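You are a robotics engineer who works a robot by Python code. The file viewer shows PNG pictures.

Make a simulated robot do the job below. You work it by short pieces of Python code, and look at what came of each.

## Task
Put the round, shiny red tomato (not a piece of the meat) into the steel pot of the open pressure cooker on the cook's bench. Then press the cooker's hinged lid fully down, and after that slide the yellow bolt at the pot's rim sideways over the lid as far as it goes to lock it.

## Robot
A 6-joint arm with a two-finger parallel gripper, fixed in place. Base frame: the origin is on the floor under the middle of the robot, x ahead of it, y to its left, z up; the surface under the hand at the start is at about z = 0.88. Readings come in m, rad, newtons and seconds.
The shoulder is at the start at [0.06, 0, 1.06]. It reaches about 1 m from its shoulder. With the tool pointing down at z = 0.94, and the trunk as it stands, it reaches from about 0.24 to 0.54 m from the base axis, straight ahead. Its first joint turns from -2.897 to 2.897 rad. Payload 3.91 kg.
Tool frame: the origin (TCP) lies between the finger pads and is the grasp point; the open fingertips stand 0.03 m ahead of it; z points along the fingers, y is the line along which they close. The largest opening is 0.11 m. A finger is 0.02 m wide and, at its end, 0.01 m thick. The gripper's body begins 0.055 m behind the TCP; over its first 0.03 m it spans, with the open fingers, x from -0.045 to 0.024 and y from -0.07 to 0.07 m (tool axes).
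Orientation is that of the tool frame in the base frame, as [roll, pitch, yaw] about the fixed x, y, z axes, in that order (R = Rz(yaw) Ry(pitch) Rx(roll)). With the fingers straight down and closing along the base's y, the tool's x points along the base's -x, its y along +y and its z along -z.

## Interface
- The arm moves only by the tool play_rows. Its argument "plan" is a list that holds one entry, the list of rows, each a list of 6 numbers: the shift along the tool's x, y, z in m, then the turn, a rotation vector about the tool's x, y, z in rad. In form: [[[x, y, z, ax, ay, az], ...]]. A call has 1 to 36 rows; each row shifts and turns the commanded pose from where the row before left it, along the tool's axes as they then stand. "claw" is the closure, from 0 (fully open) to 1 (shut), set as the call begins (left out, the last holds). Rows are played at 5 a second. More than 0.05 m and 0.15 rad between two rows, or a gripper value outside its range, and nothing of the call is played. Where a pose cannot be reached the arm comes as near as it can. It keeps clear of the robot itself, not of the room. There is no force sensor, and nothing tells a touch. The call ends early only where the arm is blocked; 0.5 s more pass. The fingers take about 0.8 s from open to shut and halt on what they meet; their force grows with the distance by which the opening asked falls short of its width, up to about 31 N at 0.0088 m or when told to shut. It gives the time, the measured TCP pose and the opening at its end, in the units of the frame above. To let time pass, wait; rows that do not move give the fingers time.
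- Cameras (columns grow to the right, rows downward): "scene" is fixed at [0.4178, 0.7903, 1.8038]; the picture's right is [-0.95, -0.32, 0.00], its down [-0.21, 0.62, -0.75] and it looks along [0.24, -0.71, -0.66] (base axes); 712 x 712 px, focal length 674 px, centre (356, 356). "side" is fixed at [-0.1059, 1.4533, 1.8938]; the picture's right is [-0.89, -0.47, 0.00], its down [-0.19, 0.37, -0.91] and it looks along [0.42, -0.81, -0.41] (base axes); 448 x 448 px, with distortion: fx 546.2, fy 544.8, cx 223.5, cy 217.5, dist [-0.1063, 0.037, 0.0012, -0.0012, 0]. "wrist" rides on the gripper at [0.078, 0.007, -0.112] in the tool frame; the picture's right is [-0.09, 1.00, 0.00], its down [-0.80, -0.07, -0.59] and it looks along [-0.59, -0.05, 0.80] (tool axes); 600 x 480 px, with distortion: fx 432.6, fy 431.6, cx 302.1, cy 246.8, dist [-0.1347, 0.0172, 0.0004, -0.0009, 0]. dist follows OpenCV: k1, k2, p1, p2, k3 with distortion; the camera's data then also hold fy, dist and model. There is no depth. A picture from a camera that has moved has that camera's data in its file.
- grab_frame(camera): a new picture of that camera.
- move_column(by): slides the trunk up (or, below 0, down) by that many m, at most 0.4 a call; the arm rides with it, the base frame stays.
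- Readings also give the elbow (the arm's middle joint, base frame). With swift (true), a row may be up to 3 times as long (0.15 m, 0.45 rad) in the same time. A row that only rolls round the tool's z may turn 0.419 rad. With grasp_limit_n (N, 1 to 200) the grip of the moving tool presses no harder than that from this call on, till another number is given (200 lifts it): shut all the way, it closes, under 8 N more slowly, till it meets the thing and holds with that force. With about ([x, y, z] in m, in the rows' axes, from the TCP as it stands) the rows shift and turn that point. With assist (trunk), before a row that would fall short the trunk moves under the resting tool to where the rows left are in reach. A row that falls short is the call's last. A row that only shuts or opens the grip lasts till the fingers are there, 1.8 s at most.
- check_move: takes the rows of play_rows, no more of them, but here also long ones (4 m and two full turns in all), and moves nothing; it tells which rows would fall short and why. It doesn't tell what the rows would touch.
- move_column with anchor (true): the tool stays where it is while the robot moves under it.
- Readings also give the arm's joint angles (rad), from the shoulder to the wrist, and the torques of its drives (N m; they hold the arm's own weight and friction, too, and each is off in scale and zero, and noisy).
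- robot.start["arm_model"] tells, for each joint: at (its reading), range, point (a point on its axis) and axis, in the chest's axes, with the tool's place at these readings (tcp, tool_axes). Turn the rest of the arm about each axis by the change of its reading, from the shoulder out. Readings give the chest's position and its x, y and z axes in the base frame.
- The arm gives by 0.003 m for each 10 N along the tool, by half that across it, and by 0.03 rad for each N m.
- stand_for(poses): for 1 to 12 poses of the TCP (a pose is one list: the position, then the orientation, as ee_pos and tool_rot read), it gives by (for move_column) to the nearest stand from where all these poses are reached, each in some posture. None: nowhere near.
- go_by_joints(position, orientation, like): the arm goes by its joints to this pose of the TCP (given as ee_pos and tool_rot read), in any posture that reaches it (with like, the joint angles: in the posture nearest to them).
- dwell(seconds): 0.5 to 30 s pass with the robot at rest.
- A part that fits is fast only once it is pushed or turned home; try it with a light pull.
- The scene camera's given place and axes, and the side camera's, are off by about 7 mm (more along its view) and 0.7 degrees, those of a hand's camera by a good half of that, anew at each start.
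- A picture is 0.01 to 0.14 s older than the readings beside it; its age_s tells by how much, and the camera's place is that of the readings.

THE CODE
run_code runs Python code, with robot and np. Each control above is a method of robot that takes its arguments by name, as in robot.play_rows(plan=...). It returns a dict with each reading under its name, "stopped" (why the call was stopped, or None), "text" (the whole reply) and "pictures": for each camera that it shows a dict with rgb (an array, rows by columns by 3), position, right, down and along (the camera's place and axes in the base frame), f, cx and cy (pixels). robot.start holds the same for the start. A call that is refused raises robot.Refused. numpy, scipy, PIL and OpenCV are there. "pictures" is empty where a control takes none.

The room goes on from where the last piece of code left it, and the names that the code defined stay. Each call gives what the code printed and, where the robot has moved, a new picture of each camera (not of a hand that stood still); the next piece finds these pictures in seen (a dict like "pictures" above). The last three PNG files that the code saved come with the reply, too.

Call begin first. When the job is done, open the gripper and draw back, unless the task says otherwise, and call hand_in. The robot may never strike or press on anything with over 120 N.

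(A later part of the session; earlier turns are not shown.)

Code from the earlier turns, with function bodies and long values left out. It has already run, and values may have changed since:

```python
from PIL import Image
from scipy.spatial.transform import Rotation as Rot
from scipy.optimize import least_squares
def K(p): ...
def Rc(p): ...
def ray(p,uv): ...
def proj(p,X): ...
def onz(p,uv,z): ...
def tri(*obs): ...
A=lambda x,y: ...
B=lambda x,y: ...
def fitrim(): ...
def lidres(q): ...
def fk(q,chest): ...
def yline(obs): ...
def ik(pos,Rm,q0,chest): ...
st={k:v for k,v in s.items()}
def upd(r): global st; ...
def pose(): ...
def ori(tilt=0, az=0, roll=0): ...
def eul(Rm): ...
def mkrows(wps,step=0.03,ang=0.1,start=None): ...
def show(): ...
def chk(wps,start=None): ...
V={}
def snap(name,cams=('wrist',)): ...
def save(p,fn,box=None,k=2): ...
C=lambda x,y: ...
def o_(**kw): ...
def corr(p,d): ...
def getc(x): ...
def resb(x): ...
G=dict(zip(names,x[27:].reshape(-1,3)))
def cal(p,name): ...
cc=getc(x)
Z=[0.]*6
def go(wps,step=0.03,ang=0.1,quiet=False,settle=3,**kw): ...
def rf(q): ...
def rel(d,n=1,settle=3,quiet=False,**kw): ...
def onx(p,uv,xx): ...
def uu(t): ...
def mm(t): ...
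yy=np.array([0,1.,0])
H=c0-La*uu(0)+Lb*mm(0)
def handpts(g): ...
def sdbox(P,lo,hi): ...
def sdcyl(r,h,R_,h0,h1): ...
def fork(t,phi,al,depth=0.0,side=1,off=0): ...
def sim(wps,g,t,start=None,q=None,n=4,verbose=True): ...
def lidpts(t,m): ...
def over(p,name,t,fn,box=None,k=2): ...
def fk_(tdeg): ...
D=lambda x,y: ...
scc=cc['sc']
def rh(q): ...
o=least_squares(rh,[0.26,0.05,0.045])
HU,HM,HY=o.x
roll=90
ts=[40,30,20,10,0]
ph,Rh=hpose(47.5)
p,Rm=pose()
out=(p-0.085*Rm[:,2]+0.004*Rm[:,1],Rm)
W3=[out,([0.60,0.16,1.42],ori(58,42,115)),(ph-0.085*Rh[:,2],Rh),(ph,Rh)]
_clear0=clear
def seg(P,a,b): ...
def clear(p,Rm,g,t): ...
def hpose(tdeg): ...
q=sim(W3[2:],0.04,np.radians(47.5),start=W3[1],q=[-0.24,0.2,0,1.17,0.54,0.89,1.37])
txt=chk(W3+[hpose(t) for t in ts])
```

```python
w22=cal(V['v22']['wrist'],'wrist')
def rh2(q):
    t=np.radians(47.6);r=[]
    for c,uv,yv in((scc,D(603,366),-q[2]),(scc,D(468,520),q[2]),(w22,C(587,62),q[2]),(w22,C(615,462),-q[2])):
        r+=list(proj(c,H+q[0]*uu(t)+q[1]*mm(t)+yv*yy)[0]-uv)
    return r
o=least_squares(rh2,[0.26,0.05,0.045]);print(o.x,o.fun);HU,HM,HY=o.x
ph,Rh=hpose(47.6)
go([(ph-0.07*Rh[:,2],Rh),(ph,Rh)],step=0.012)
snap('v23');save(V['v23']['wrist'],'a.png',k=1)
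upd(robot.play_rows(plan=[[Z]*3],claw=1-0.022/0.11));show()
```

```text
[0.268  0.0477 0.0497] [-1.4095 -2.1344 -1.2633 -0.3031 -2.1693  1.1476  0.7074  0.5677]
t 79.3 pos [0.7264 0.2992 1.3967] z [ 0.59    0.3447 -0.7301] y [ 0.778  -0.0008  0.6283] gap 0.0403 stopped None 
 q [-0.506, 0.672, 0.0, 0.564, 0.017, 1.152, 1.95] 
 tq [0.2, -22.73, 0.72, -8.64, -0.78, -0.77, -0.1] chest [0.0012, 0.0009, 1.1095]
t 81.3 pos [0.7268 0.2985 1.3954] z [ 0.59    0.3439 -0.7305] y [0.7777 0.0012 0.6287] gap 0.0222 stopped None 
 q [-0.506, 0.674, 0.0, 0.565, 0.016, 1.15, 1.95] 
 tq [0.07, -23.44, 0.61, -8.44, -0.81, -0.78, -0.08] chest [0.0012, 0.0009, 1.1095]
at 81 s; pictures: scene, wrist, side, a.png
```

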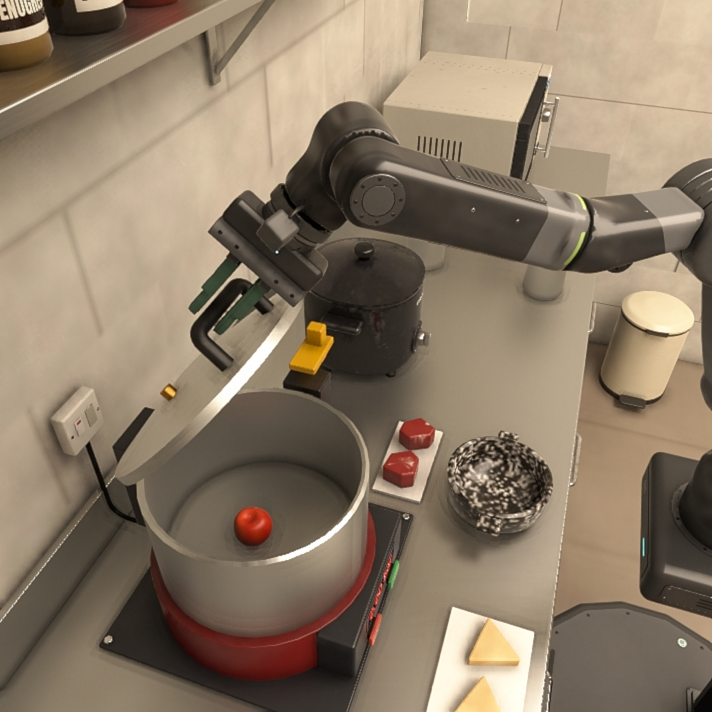

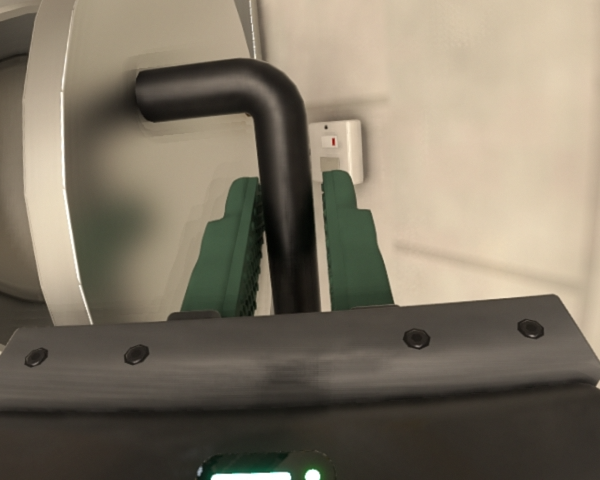

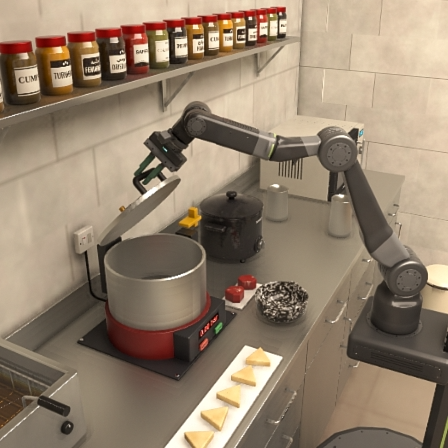

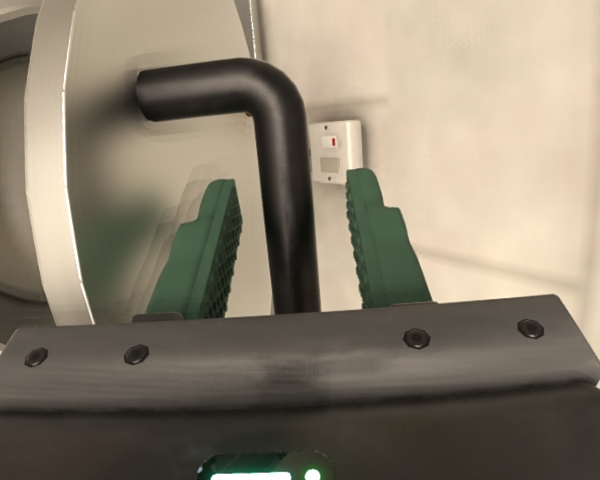

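```python
go([hpose(t) for t in(45,42,39,36,33,30)],step=0.007,ang=0.03)
go([hpose(t) for t in(27,24,21,18)],step=0.007,ang=0.03)
snap('v24',('wrist','scene'))
go([hpose(t) for t in(15,12,9,7)],step=0.006,ang=0.03)
snap('v25',('wrist','scene','side'));over(V['v25']['wrist'],'wrist',np.radians(8),'a.png');over(V['v25']['scene'],'scene',np.radians(8),'b.png',(80,260,480,660),3)
```

```text
t 85.4 pos [0.6635 0.2992 1.3401] z [ 0.6314  0.3396 -0.6972] y [0.7411 0.0006 0.6714] gap 0.0222 stopped None 
 q [-0.572, 0.49, 0.0, 1.035, -0.077, 0.819, 2.037] 
 tq [0.51, -18.77, 0.71, -8.95, -0.86, -0.73, -0.12] chest [0.0008, 0.0008, 1.1095]
t 88.5 pos [0.6336 0.2971 1.2917] z [ 0.644   0.3492 -0.6807] y [0.7259 0.0019 0.6878] gap 0.0223 stopped None 
 q [-0.602, 0.438, 0.0, 1.265, -0.133, 0.618, 2.105] 
 tq [0.31, -17.04, 0.79, -8.38, -0.87, -0.71, -0.12] chest [0.0006, 0.0008, 1.1095]
t 91.8 pos [0.6105 0.2965 1.2435] z [ 0.6779  0.3394 -0.6521] y [ 0.6944 -0.0044  0.7196] gap 0.0224 stopped None 
 q [-0.635, 0.428, 0.0, 1.473, -0.333, 0.405, 2.311] 
 tq [0.06, -16.66, 0.88, -7.82, -0.91, -0.8, -0.09] chest [0.0005, 0.0008, 1.1095]
at 92 s; pictures: scene, wrist, side, a.png, b.png
```

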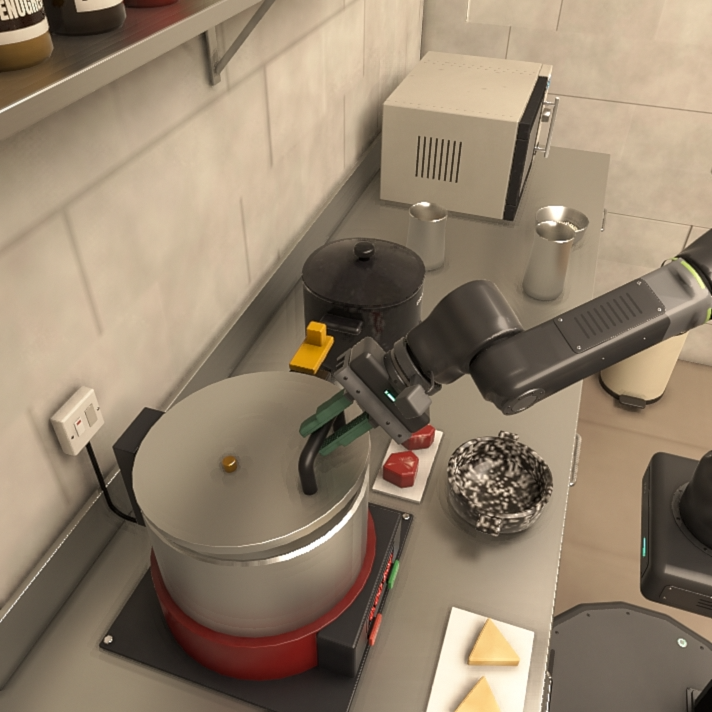

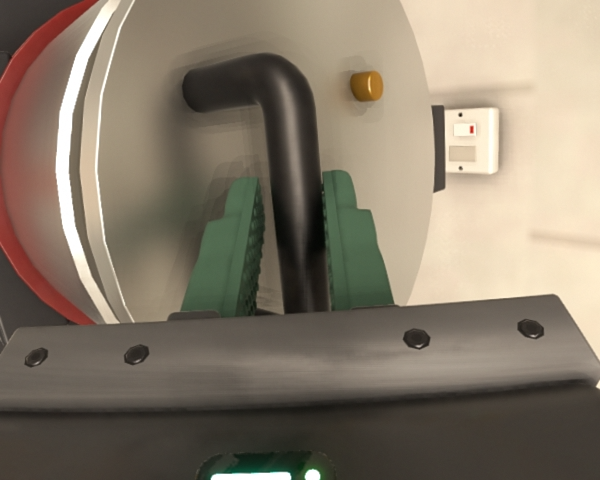

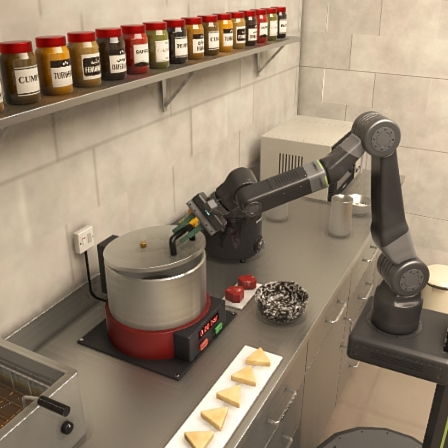

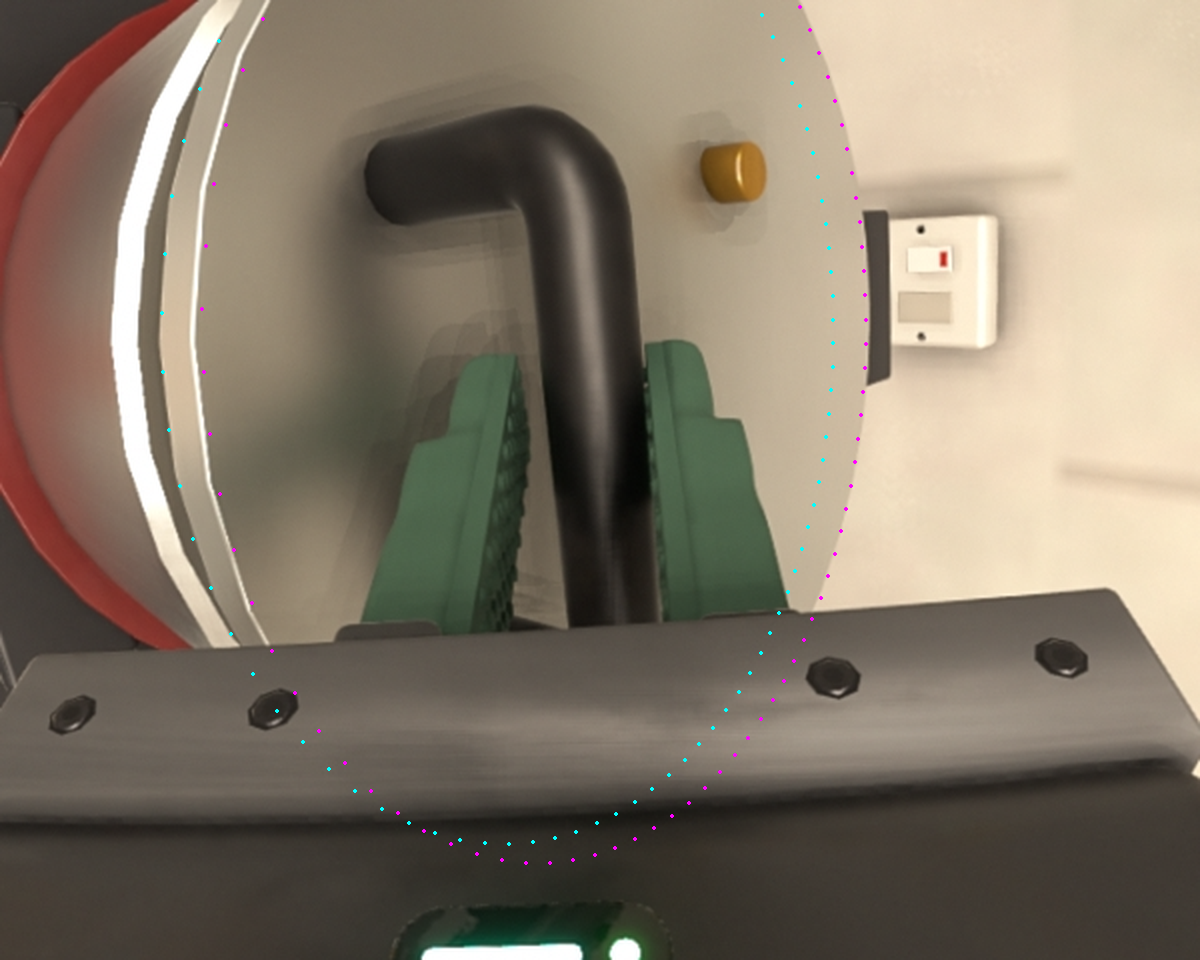

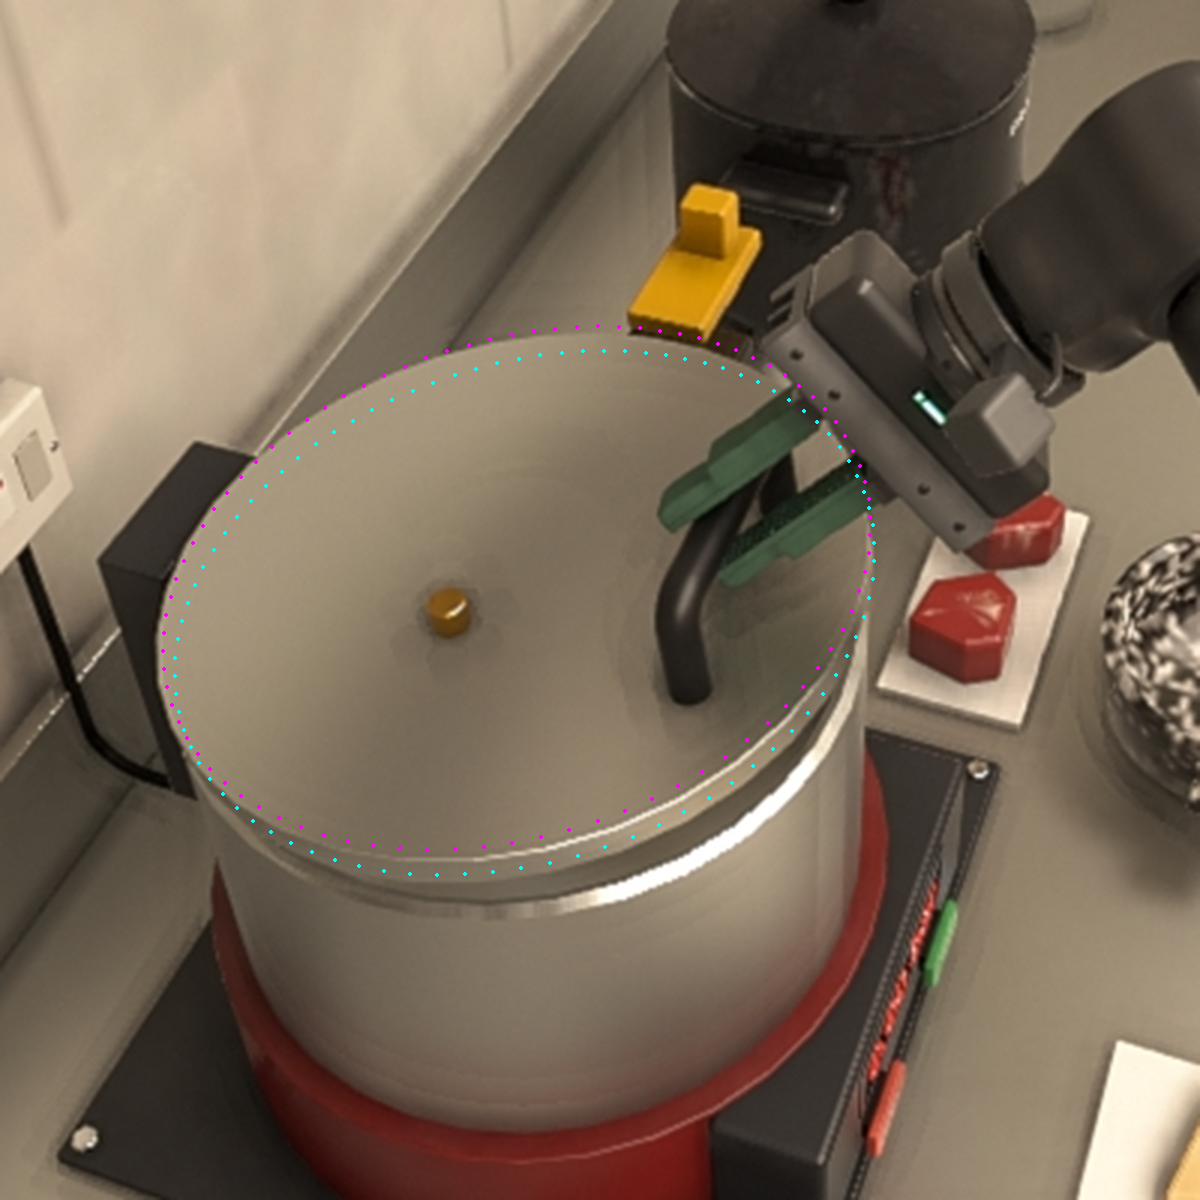

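```python
go([hpose(t) for t in(5,3,2)],step=0.004,ang=0.03)
for i in range(9):
    r=rel([-0.0004,0,-0.0025],quiet=True);print(r['ee_pos'],r['joint torques'],r['finger_gap'],r['stopped'])
    if r['joint torques'][1]>-11.5 or r['joint torques'][5]>1.2: break
snap('v26',('wrist','scene','side'));over(V['v26']['wrist'],'wrist',0,'a.png');over(V['v26']['scene'],'scene',0,'b.png',(80,260,480,660),3)
```

```text
t 94.1 pos [0.6063 0.2984 1.2188] z [ 0.6788  0.3469 -0.6472] y [0.6894 0.0022 0.7243] gap 0.0219 stopped None 
 q [-0.637, 0.447, 0.0, 1.538, -0.415, 0.321, 2.393] 
 tq [-0.07, -16.92, 0.88, -7.33, -0.78, -0.63, -0.09] chest [0.0006, 0.0008, 1.1095]
[0.6063, 0.2997, 1.217] [-0.02, -16.81, 0.7, -7.03, -0.84, -0.73, -0.09] 0.0219 None
[0.6054, 0.2981, 1.2146] [0.15, -16.99, 0.7, -7.16, -0.76, -0.66, -0.08] 0.0219 None
[0.606, 0.2991, 1.2134] [-0.44, -16.9, 0.76, -7.17, -0.84, -0.83, -0.08] 0.022 None
[0.6054, 0.2987, 1.2126] [-0.79, -14.73, 0.79, -4.69, -0.58, -0.3, -0.08] 0.0227 None
[0.6053, 0.2987, 1.2123] [-0.98, -12.63, 0.76, -3.41, -0.26, 0.2, -0.12] 0.023 None
[0.6051, 0.2993, 1.2107] [-1.03, -10.41, 0.82, -0.71, 0.1, 0.96, -0.12] 0.0242 None
at 100 s; pictures: scene, wrist, side, a.png, b.png
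```

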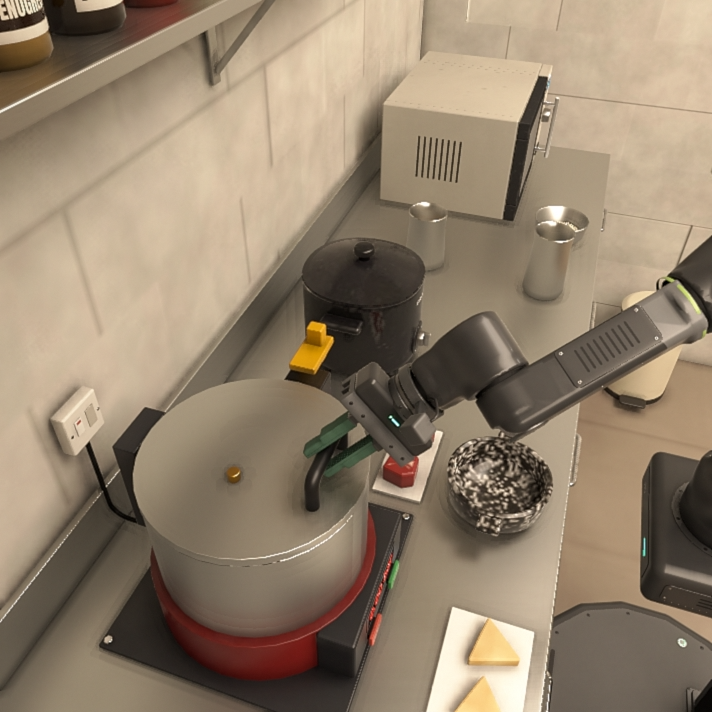

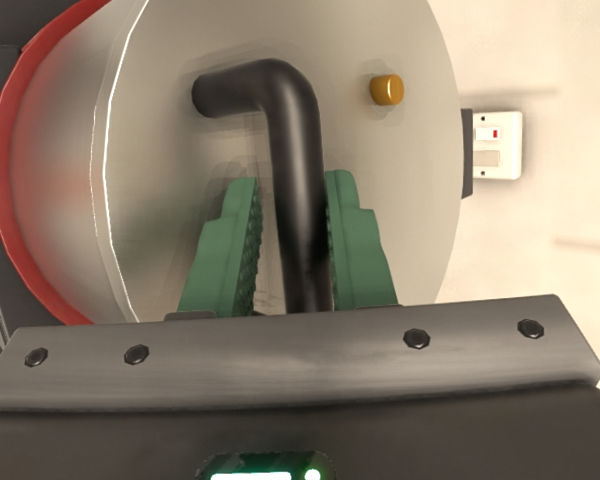

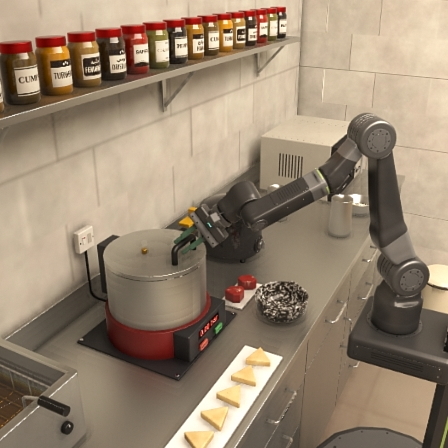

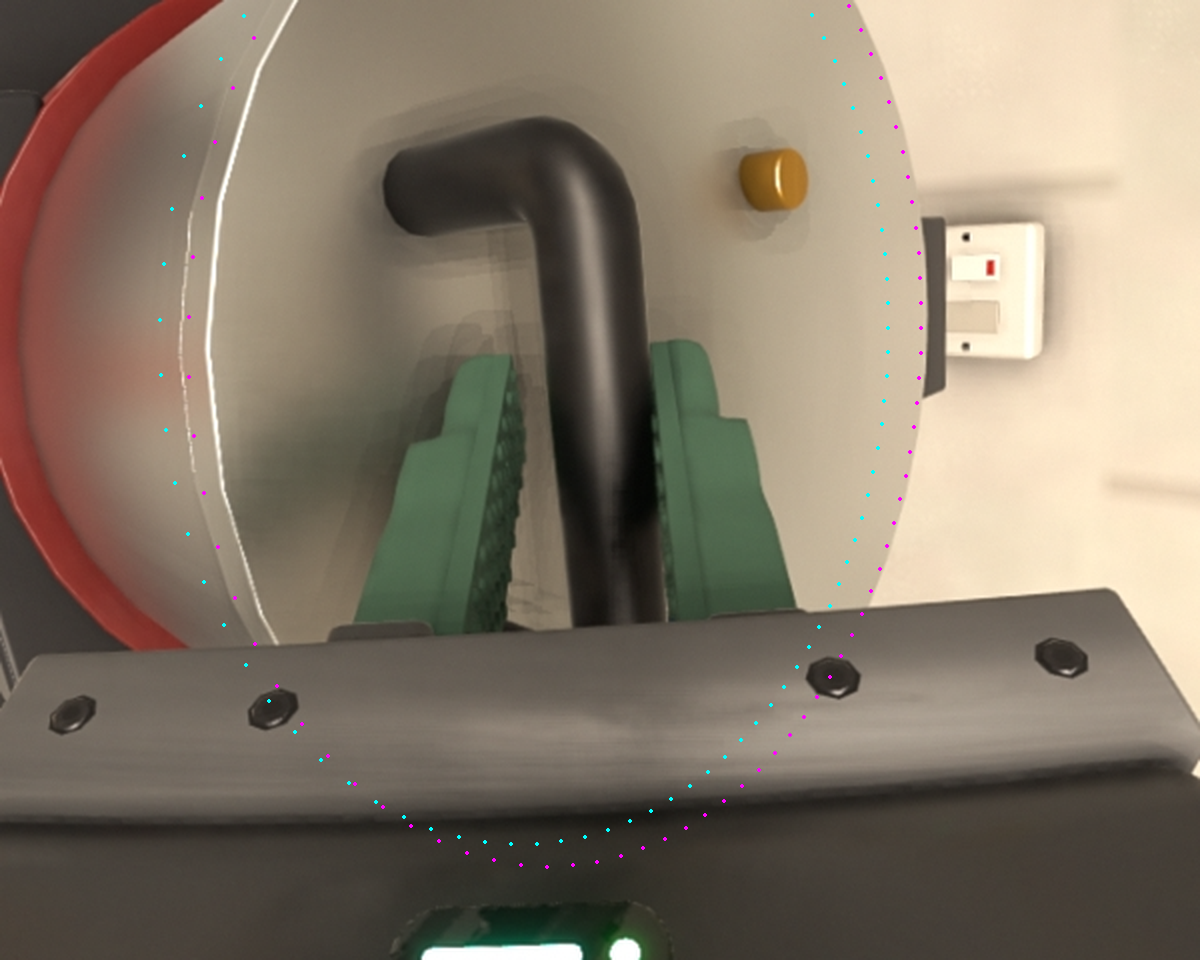

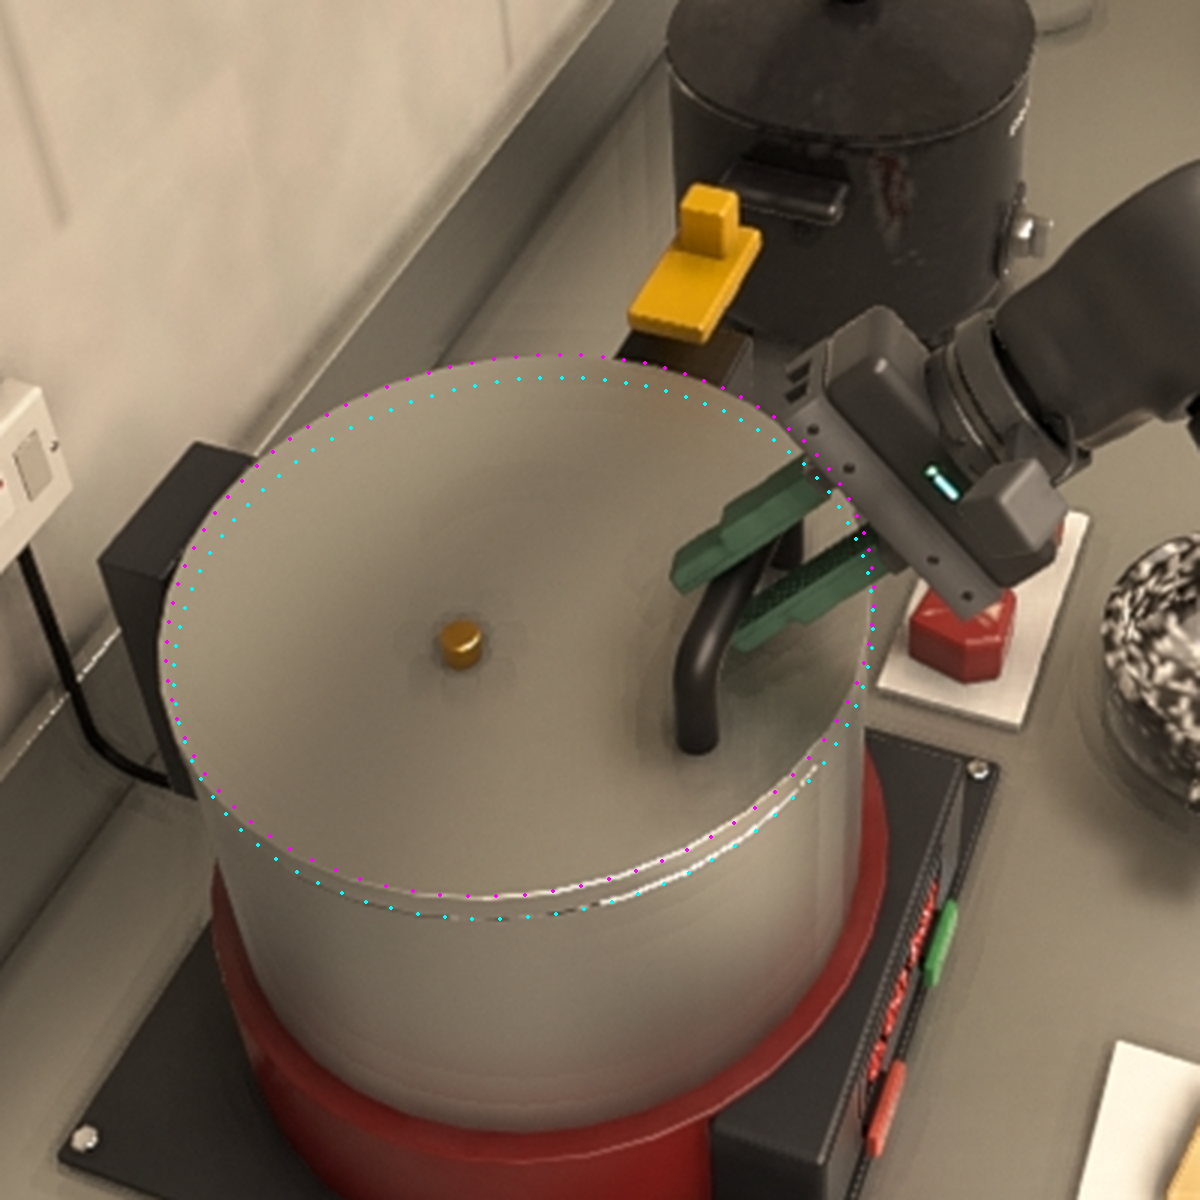

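```python
rel([0.001,0,0.008],n=3)
upd(robot.play_rows(plan=[[Z]*3],claw=1-0.034/0.11))
p,Rm=pose()
go([(p-0.06*Rm[:,2],Rm)],step=0.012)
Wv=[([0.53,0.25,1.28],ori(35,22,45)),([0.49,0.24,1.24],ori(35,15,0))]
sim(Wv,0.11,0.0);print(chk(Wv))
go(Wv,step=0.02,ang=0.09,claw=0)
snap('v27',('wrist','scene','side'));over(V['v27']['wrist'],'wrist',0,'a.png');save(V['v27']['scene'],'b.png',(80,260,480,660),3)
```

```text
t 101.1 pos [0.6044 0.2989 1.2127] z [ 0.6834  0.3407 -0.6457] y [0.685  0.0064 0.7285] gap 0.0221 stopped None 
 q [-0.637, 0.452, 0.0, 1.56, -0.473, 0.295, 2.445] 
 tq [0.1, -17.05, 0.6, -7.48, -0.78, -0.74, -0.09] chest [0.0005, 0.0008, 1.1095]
t 104.0 pos [0.563  0.2775 1.2528] z [ 0.6834  0.3407 -0.6457] y [0.685  0.0064 0.7285] gap 0.0342 stopped None 
 q [-0.663, 0.312, 0.0, 1.62, -0.421, 0.38, 2.4] 
 tq [0.2, -13.12, 0.78, -7.96, -0.88, -0.7, -0.1] chest [0.0, 0.0015, 1.1095]
0 [0.53 0.25 1.28] [-0.67  0.25  0.    1.47 -0.22  0.84  1.17] 0.0 {}
1 [0.49 0.24 1.24] [-0.74  0.2   0.    1.68 -0.4   0.75  0.7 ] 0.0 {}
every row is in reach
t 108.7 pos [0.4907 0.2396 1.2378] z [ 0.5564  0.1525 -0.8168] y [-0.2592  0.9658  0.0038] gap 0.1094 stopped None 
 q [-0.74, 0.204, 0.0, 1.679, -0.4, 0.738, 0.705] 
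 tq [0.12, -11.35, 0.72, -7.42, -1.13, -0.57, -0.08] chest [-0.0003, 0.0013, 1.1095]
at 109 s; pictures: scene, wrist, side, a.png, b.png
```

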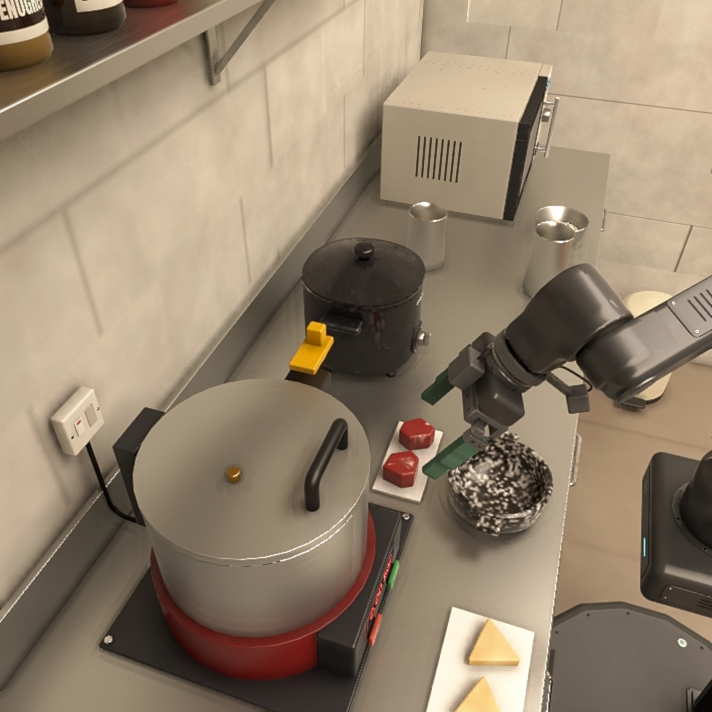

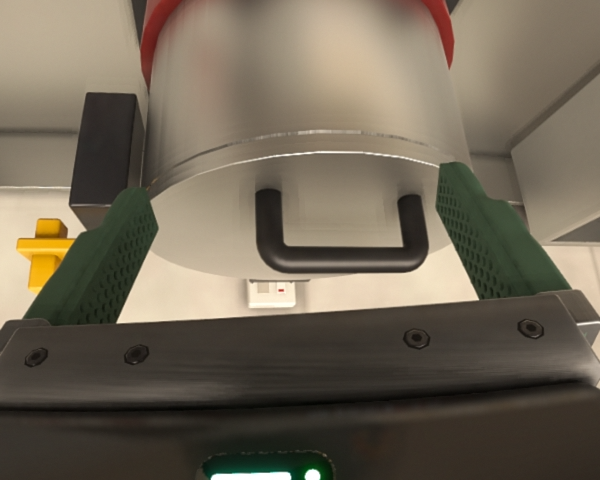

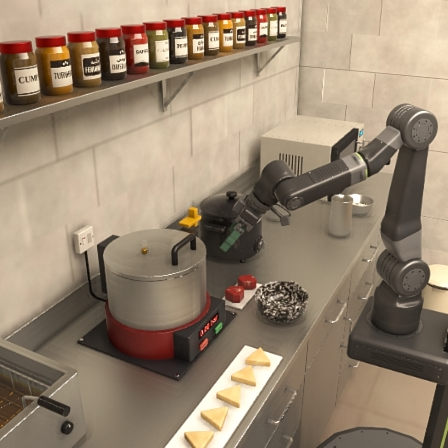

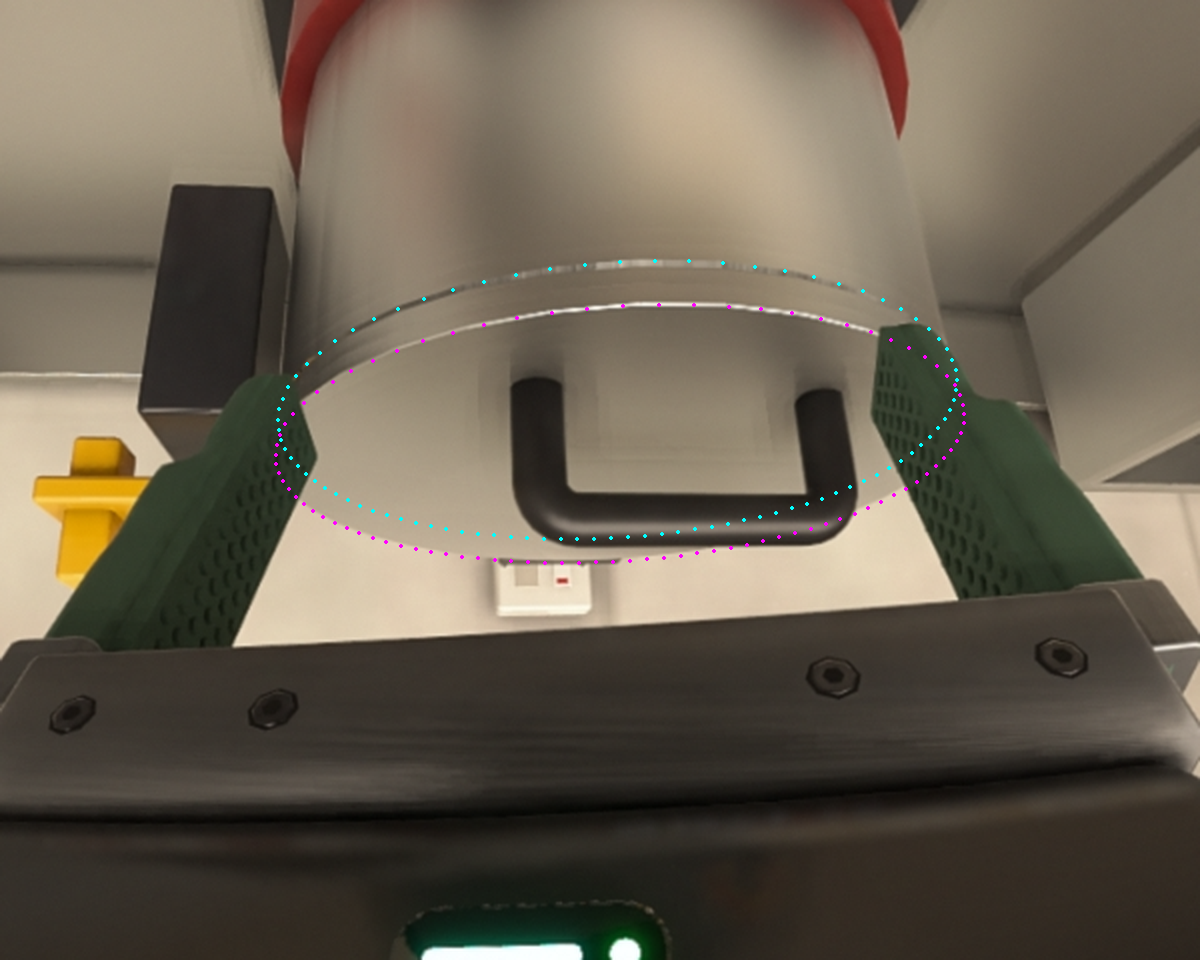

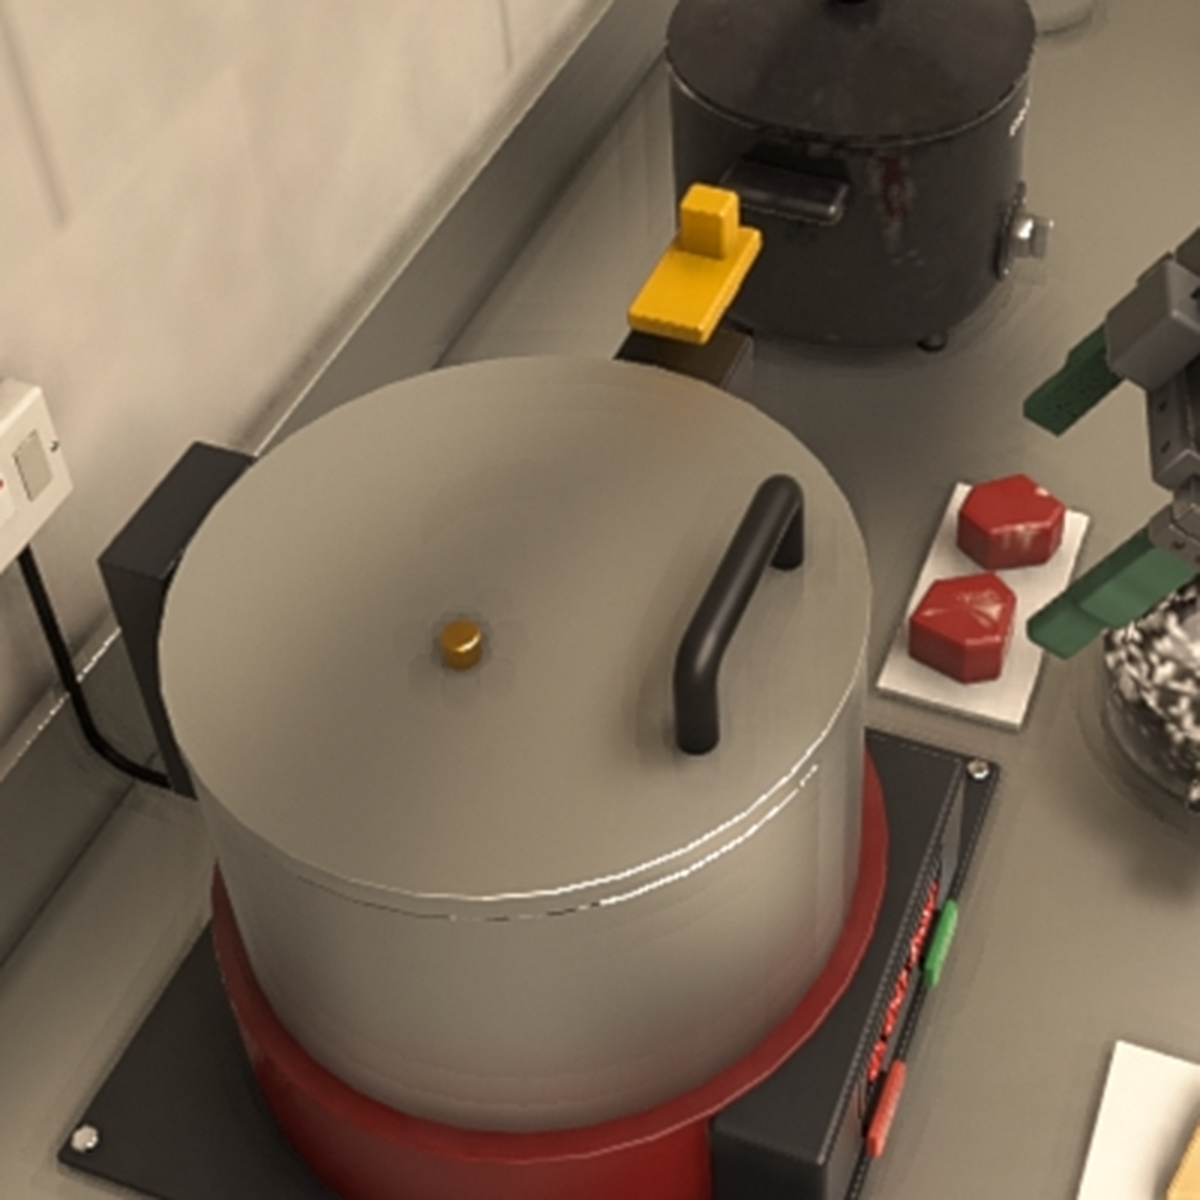

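```python
Rq=ori(5,20)
Wp=[([0.53,0.26,1.29],ori(20,18)),([0.655,0.285,1.28],Rq),([0.655,0.285,1.197],Rq)]
sim(Wp,0.0,0.0);print(chk(Wp))
go(Wp,step=0.02,claw=1)
snap('v28',('wrist','scene'))
t0=np.array(st['joint torques'])
for i in range(12):
    r=rel([0,0,-0.0025],quiet=True);F=(r['joint torques'][1]-t0[1])/0.66;print(r['ee_pos'],r['joint torques'],round(F,1),r['stopped'])
    if F>24 or r['stopped']: break
snap('v29',('wrist','scene'))
rel([0,0,0.04],n=4)
snap('v30',('wrist','scene'))
ims=[Image.fromarray(V[k]['scene']['rgb']).crop((200,500,380,580)).resize((1080,480),Image.LANCZOS) for k in('v28','v29','v30')]
Image.fromarray(np.vstack([np.array(i) for i in ims])).save('a.png')
```

```text
0 [0.53 0.26 1.29] [-0.67  0.36  0.    1.23 -0.13  1.23  0.38] 0.0 {}
1 [0.655 0.285 1.28 ] [-0.55  0.81  0.    0.51 -0.02  1.74  0.2 ] 0.0 {'handle:f+1': 0.036, 'handle:f-1': 0.037}
2 [0.655 0.285 1.197] [-0.55  0.81  0.    0.74 -0.02  1.51  0.2 ] 0.0 {'handle:f+1': 0.02, 'handle:f-1': 0.026, 'lid:f+1': 0.01, 'lid:f-1': 0.01, 'pot:f+1': 0.026, 'pot:f-1': 0.026, 'handle:body': 0.034}
every row is in reach
t 113.1 pos [0.6559 0.2848 1.2021] z [ 0.095   0.022  -0.9952] y [-0.3386  0.9409 -0.0115] gap 0.0513 stopped None 
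 q [-0.555, 0.806, 0.0, 0.733, -0.033, 1.51, 0.209] 
 tq [-1.29, -21.62, 0.83, -6.42, 0.23, -0.49, -0.14] chest [0.0003, 0.0012, 1.1095]
[0.6557, 0.2832, 1.2018] [-3.47, -17.21, 0.81, -4.39, 1.21, -0.34, -0.13] 6.7 None
[0.6561, 0.2822, 1.2011] [-4.64, -13.06, 0.78, -2.97, 1.89, -0.57, -0.12] 13.0 None
[0.6548, 0.282, 1.202] [-3.45, -10.58, 0.86, -0.26, 2.05, -0.32, -0.14] 16.7 None
[0.6547, 0.2819, 1.2019] [-3.24, -7.96, 0.59, 0.99, 2.21, -0.07, -0.14] 20.7 None
[0.6546, 0.2819, 1.2019] [-3.21, -4.36, 0.86, 3.19, 2.58, 0.2, -0.12] 26.2 None
t 121.3 pos [0.6575 0.2865 1.2254] z [ 0.0797  0.0292 -0.9964] y [-0.3397  0.9405  0.0004] gap 0.0001 stopped None 
 q [-0.55, 0.808, 0.0, 0.66, -0.017, 1.588, 0.201] 
 tq [0.19, -25.76, 0.76, -7.75, -0.95, -0.15, -0.08] chest [0.0034, 0.0016, 1.1101]
at 121 s; pictures: scene, wrist, side, a.png
```

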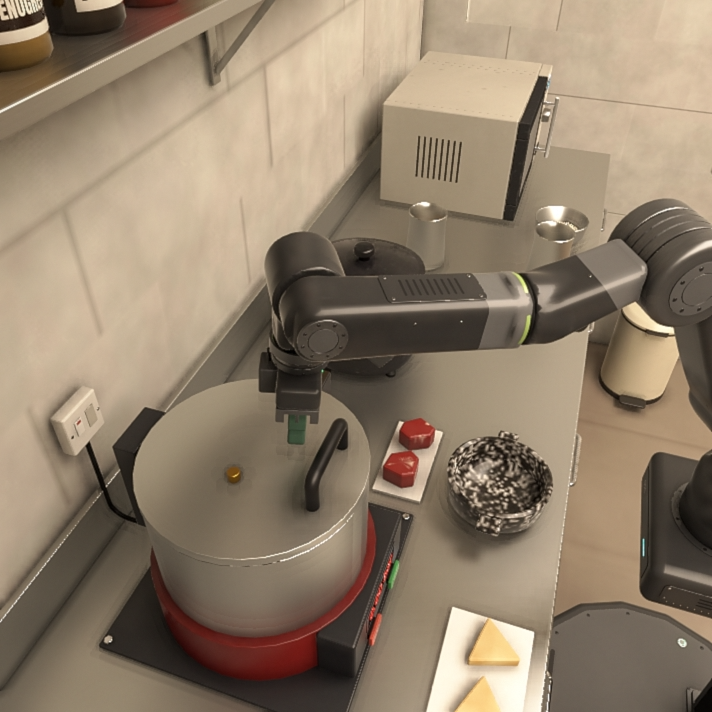

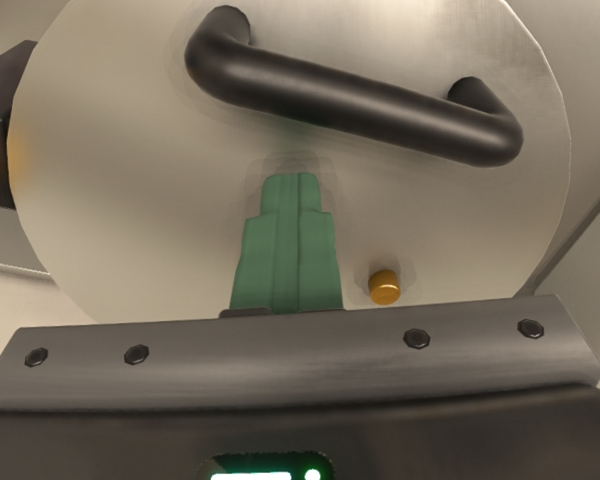

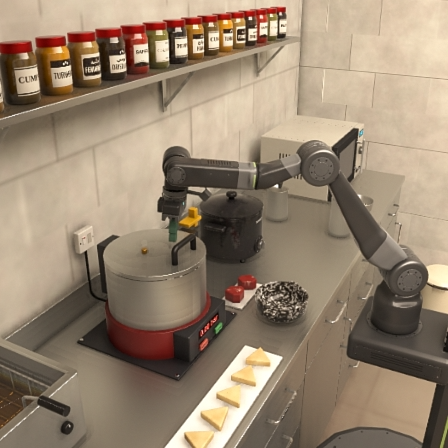

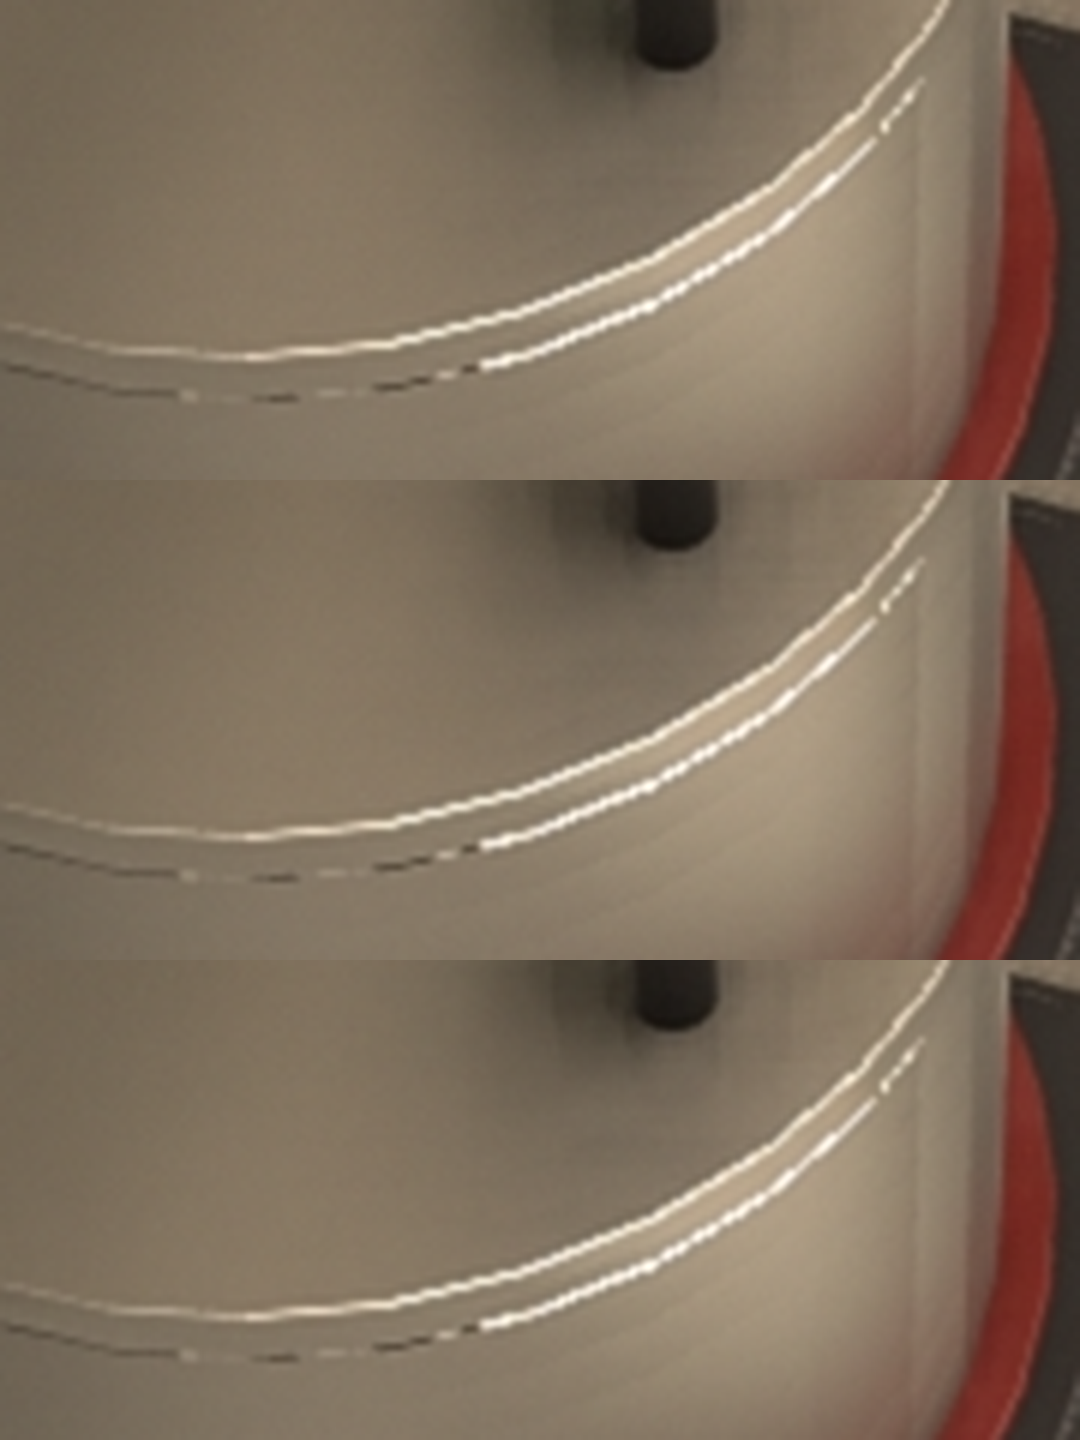

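```python
Image.fromarray(np.hstack([V[k]['wrist']['rgb'] for k in('v28','v29')])).save('a.png')
Image.fromarray(np.hstack([np.array(Image.fromarray(V[k]['scene']['rgb']).crop((230,370,380,520)).resize((600,600),Image.LANCZOS)) for k in('v28','v29')])).save('b.png')
```

```text
at 121 s; pictures: a.png, b.png
```

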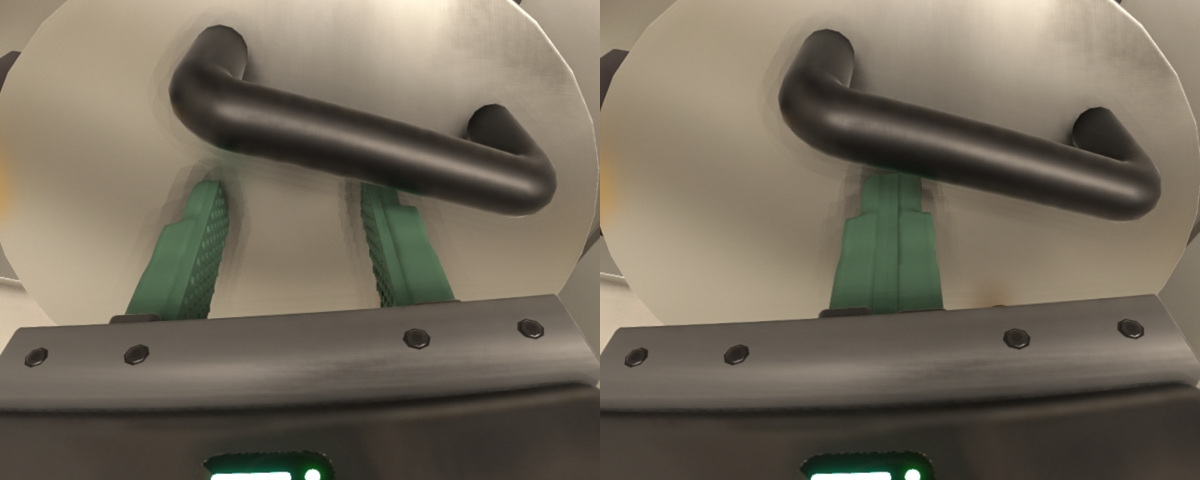

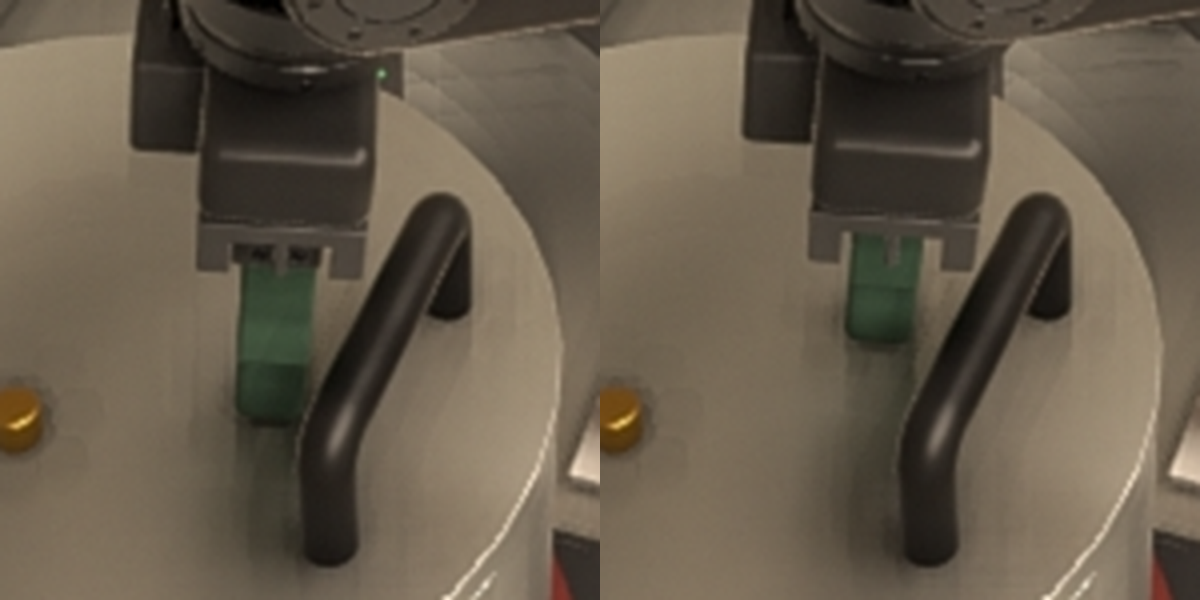

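```python
def jac(q,chest):
    p,Rm,_=fk(q,chest);J=[]
    for i in(0,1,3,4,5,6):
        dq=np.array(q,float);dq[i]+=1e-5;p2,R2,_=fk(dq,chest)
        J.append(np.r_[(p2-p)/1e-5,Rot.from_matrix(R2@Rm.T).as_rotvec()/1e-5])
    return np.array(J).T,p
def wrench(q,tq,tq0):
    J,p=jac(q,np.array(st['chest position']));d=(np.array(tq)-np.array(tq0))[[0,1,3,4,5,6]]
    return -np.linalg.solve(J.T,d),p
q=[-0.555,0.806,0,0.733,-0.033,1.51,0.209];tf=[0.19,-25.76,0.76,-7.75,-0.95,-0.15,-0.08]
for tq in([-1.29,-21.62,0.83,-6.42,0.23,-0.49,-0.14],[-4.64,-13.06,0.78,-2.97,1.89,-0.57,-0.12],[-3.21,-4.36,0.86,3.19,2.58,0.2,-0.12]):
    w,p=wrench(q,tq,tf);F=w[:3];M=w[3:];r0=np.cross(F,M)/(F@F)
    print(w,[p+r0+F*(z-p[2]-r0[2])/F[2] for z in(1.17,1.21,1.26)])
print('valve',tri((cal(V['v28']['scene'],'scene'),(234,473)),(cal(V['v30']['wrist'],'wrist'),(385,291)),(cal(V['v26']['wrist'],'wrist'),C(793,179))))
print('post base',tri((cal(V['v27']['wrist'],'wrist'),C(819,398)),(cal(V['v26']['wrist'],'wrist'),C(408,192)),(cal(V['v30']['wrist'],'wrist'),(470,93))))
```

```text
[-2.7461 -3.6473  5.0404 -0.1702 -0.6201 -0.0893] [array([0.7644, 0.3037, 1.17  ]), array([0.7426, 0.2748, 1.21  ]), array([0.7153, 0.2386, 1.26  ])]
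[ -6.079  -10.9605  15.4809   0.4083  -1.5429  -0.0326] [array([0.7467, 0.3503, 1.17  ]), array([0.731 , 0.3219, 1.21  ]), array([0.7114, 0.2865, 1.26  ])]
[-3.2886 -7.1972 29.9597  0.1939 -1.2151 -0.0466] [array([0.7013, 0.3017, 1.17  ]), array([0.697 , 0.2921, 1.21  ]), array([0.6915, 0.2801, 1.26  ])]
valve (array([0.7137, 0.3508, 1.1841]), [0.0027, 0.001, 0.0021])
post base (array([0.6136, 0.3512, 1.1615]), [0.0005, 0.0008, 0.0011])
at 121 s; pictures: none, as the robot has not moved
```

```python
Rb=ori(8,0);kb=G['knob'].copy();pb=np.array([kb[0]-0.002,kb[1],1.211])
Wb=[([0.66,0.27,1.29],ori(10,15)),([0.67,0.082,1.29],ori(12,0))]
sim(Wb+[(pb-0.06*Rb[:,2],Rb),(pb,Rb),(pb+[0,0.07,0],Rb)],0.05,0.0);print(chk(Wb+[(pb-0.06*Rb[:,2],Rb),(pb,Rb),(pb+[0,0.07,0],Rb)]))
go(Wb,step=0.025,claw=0.5,grasp_limit_n=200)
snap('v31',('wrist','scene','side'));save(V['v31']['wrist'],'a.png')
go([(pb-0.04*Rb[:,2],Rb)],step=0.015)
snap('v32',('wrist','scene','side'));save(V['v32']['wrist'],'b.png')
for k in('v31','v32'):print(proj(cal(V[k]['wrist'],'wrist'),[kb,G['boltFL'],G['boltBL'],G['boltFR']])*2)
```

```text
0 [0.66 0.27 1.29] [-0.54  0.74  0.    0.61 -0.05  1.62  0.27] 0.0 {'handle:f+1': 0.022}
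1 [0.67  0.082 1.29 ] [-0.26  0.6   0.    0.84 -0.05  1.49  0.25] 0.0 {}
2 [0.7015 0.0819 1.2704] [-0.24  0.73  0.    0.69 -0.03  1.59  0.23] 0.0 {'bolt:f+1': 0.034, 'bolt:f-1': 0.034}
3 [0.7099 0.0819 1.211 ] [-0.23  0.76  0.    0.8  -0.03  1.45  0.24] 0.0 {'bolt:f+1': -0.024, 'bolt:f-1': 0.003}
4 [0.7099 0.1519 1.211 ] [-0.34  0.79  0.    0.74 -0.05  1.48  0.34] 0.0 {'lid:f+1': 0.024, 'bolt:f+1': -0.023, 'bolt:f-1': -0.024, 'pot:f+1': 0.04, 'lid:f-1': 0.036}
every row is in reach
t 124.8 pos [0.6715 0.0822 1.2916] z [ 0.2133  0.0029 -0.977 ] y [-0.0021  1.      0.0025] gap 0.0542 stopped None 
 q [-0.258, 0.607, 0.0, 0.833, -0.052, 1.492, 0.253] 
 tq [-0.09, -20.83, 0.75, -8.39, -1.05, -0.19, -0.05] chest [0.0014, -0.0005, 1.1097]
t 126.4 pos [0.702  0.081  1.2496] z [ 0.1346 -0.0062 -0.9909] y [-0.0017  1.     -0.0065] gap 0.0542 stopped None 
 q [-0.239, 0.735, 0.0, 0.728, -0.037, 1.546, 0.234] 
 tq [-0.02, -23.93, 0.8, -7.83, -0.95, -0.25, -0.08] chest [0.0017, -0.0005, 1.1097]
[[588.8209 349.1552]
 [793.5726 214.9726]
 [785.1889 324.6182]
 [515.6931 238.2045]]
[[589.1201 365.3423]
 [842.3613 204.9881]
 [829.3895 344.2961]
 [500.7783 232.4126]]
at 126 s; pictures: scene, wrist, side, a.png, b.png
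```

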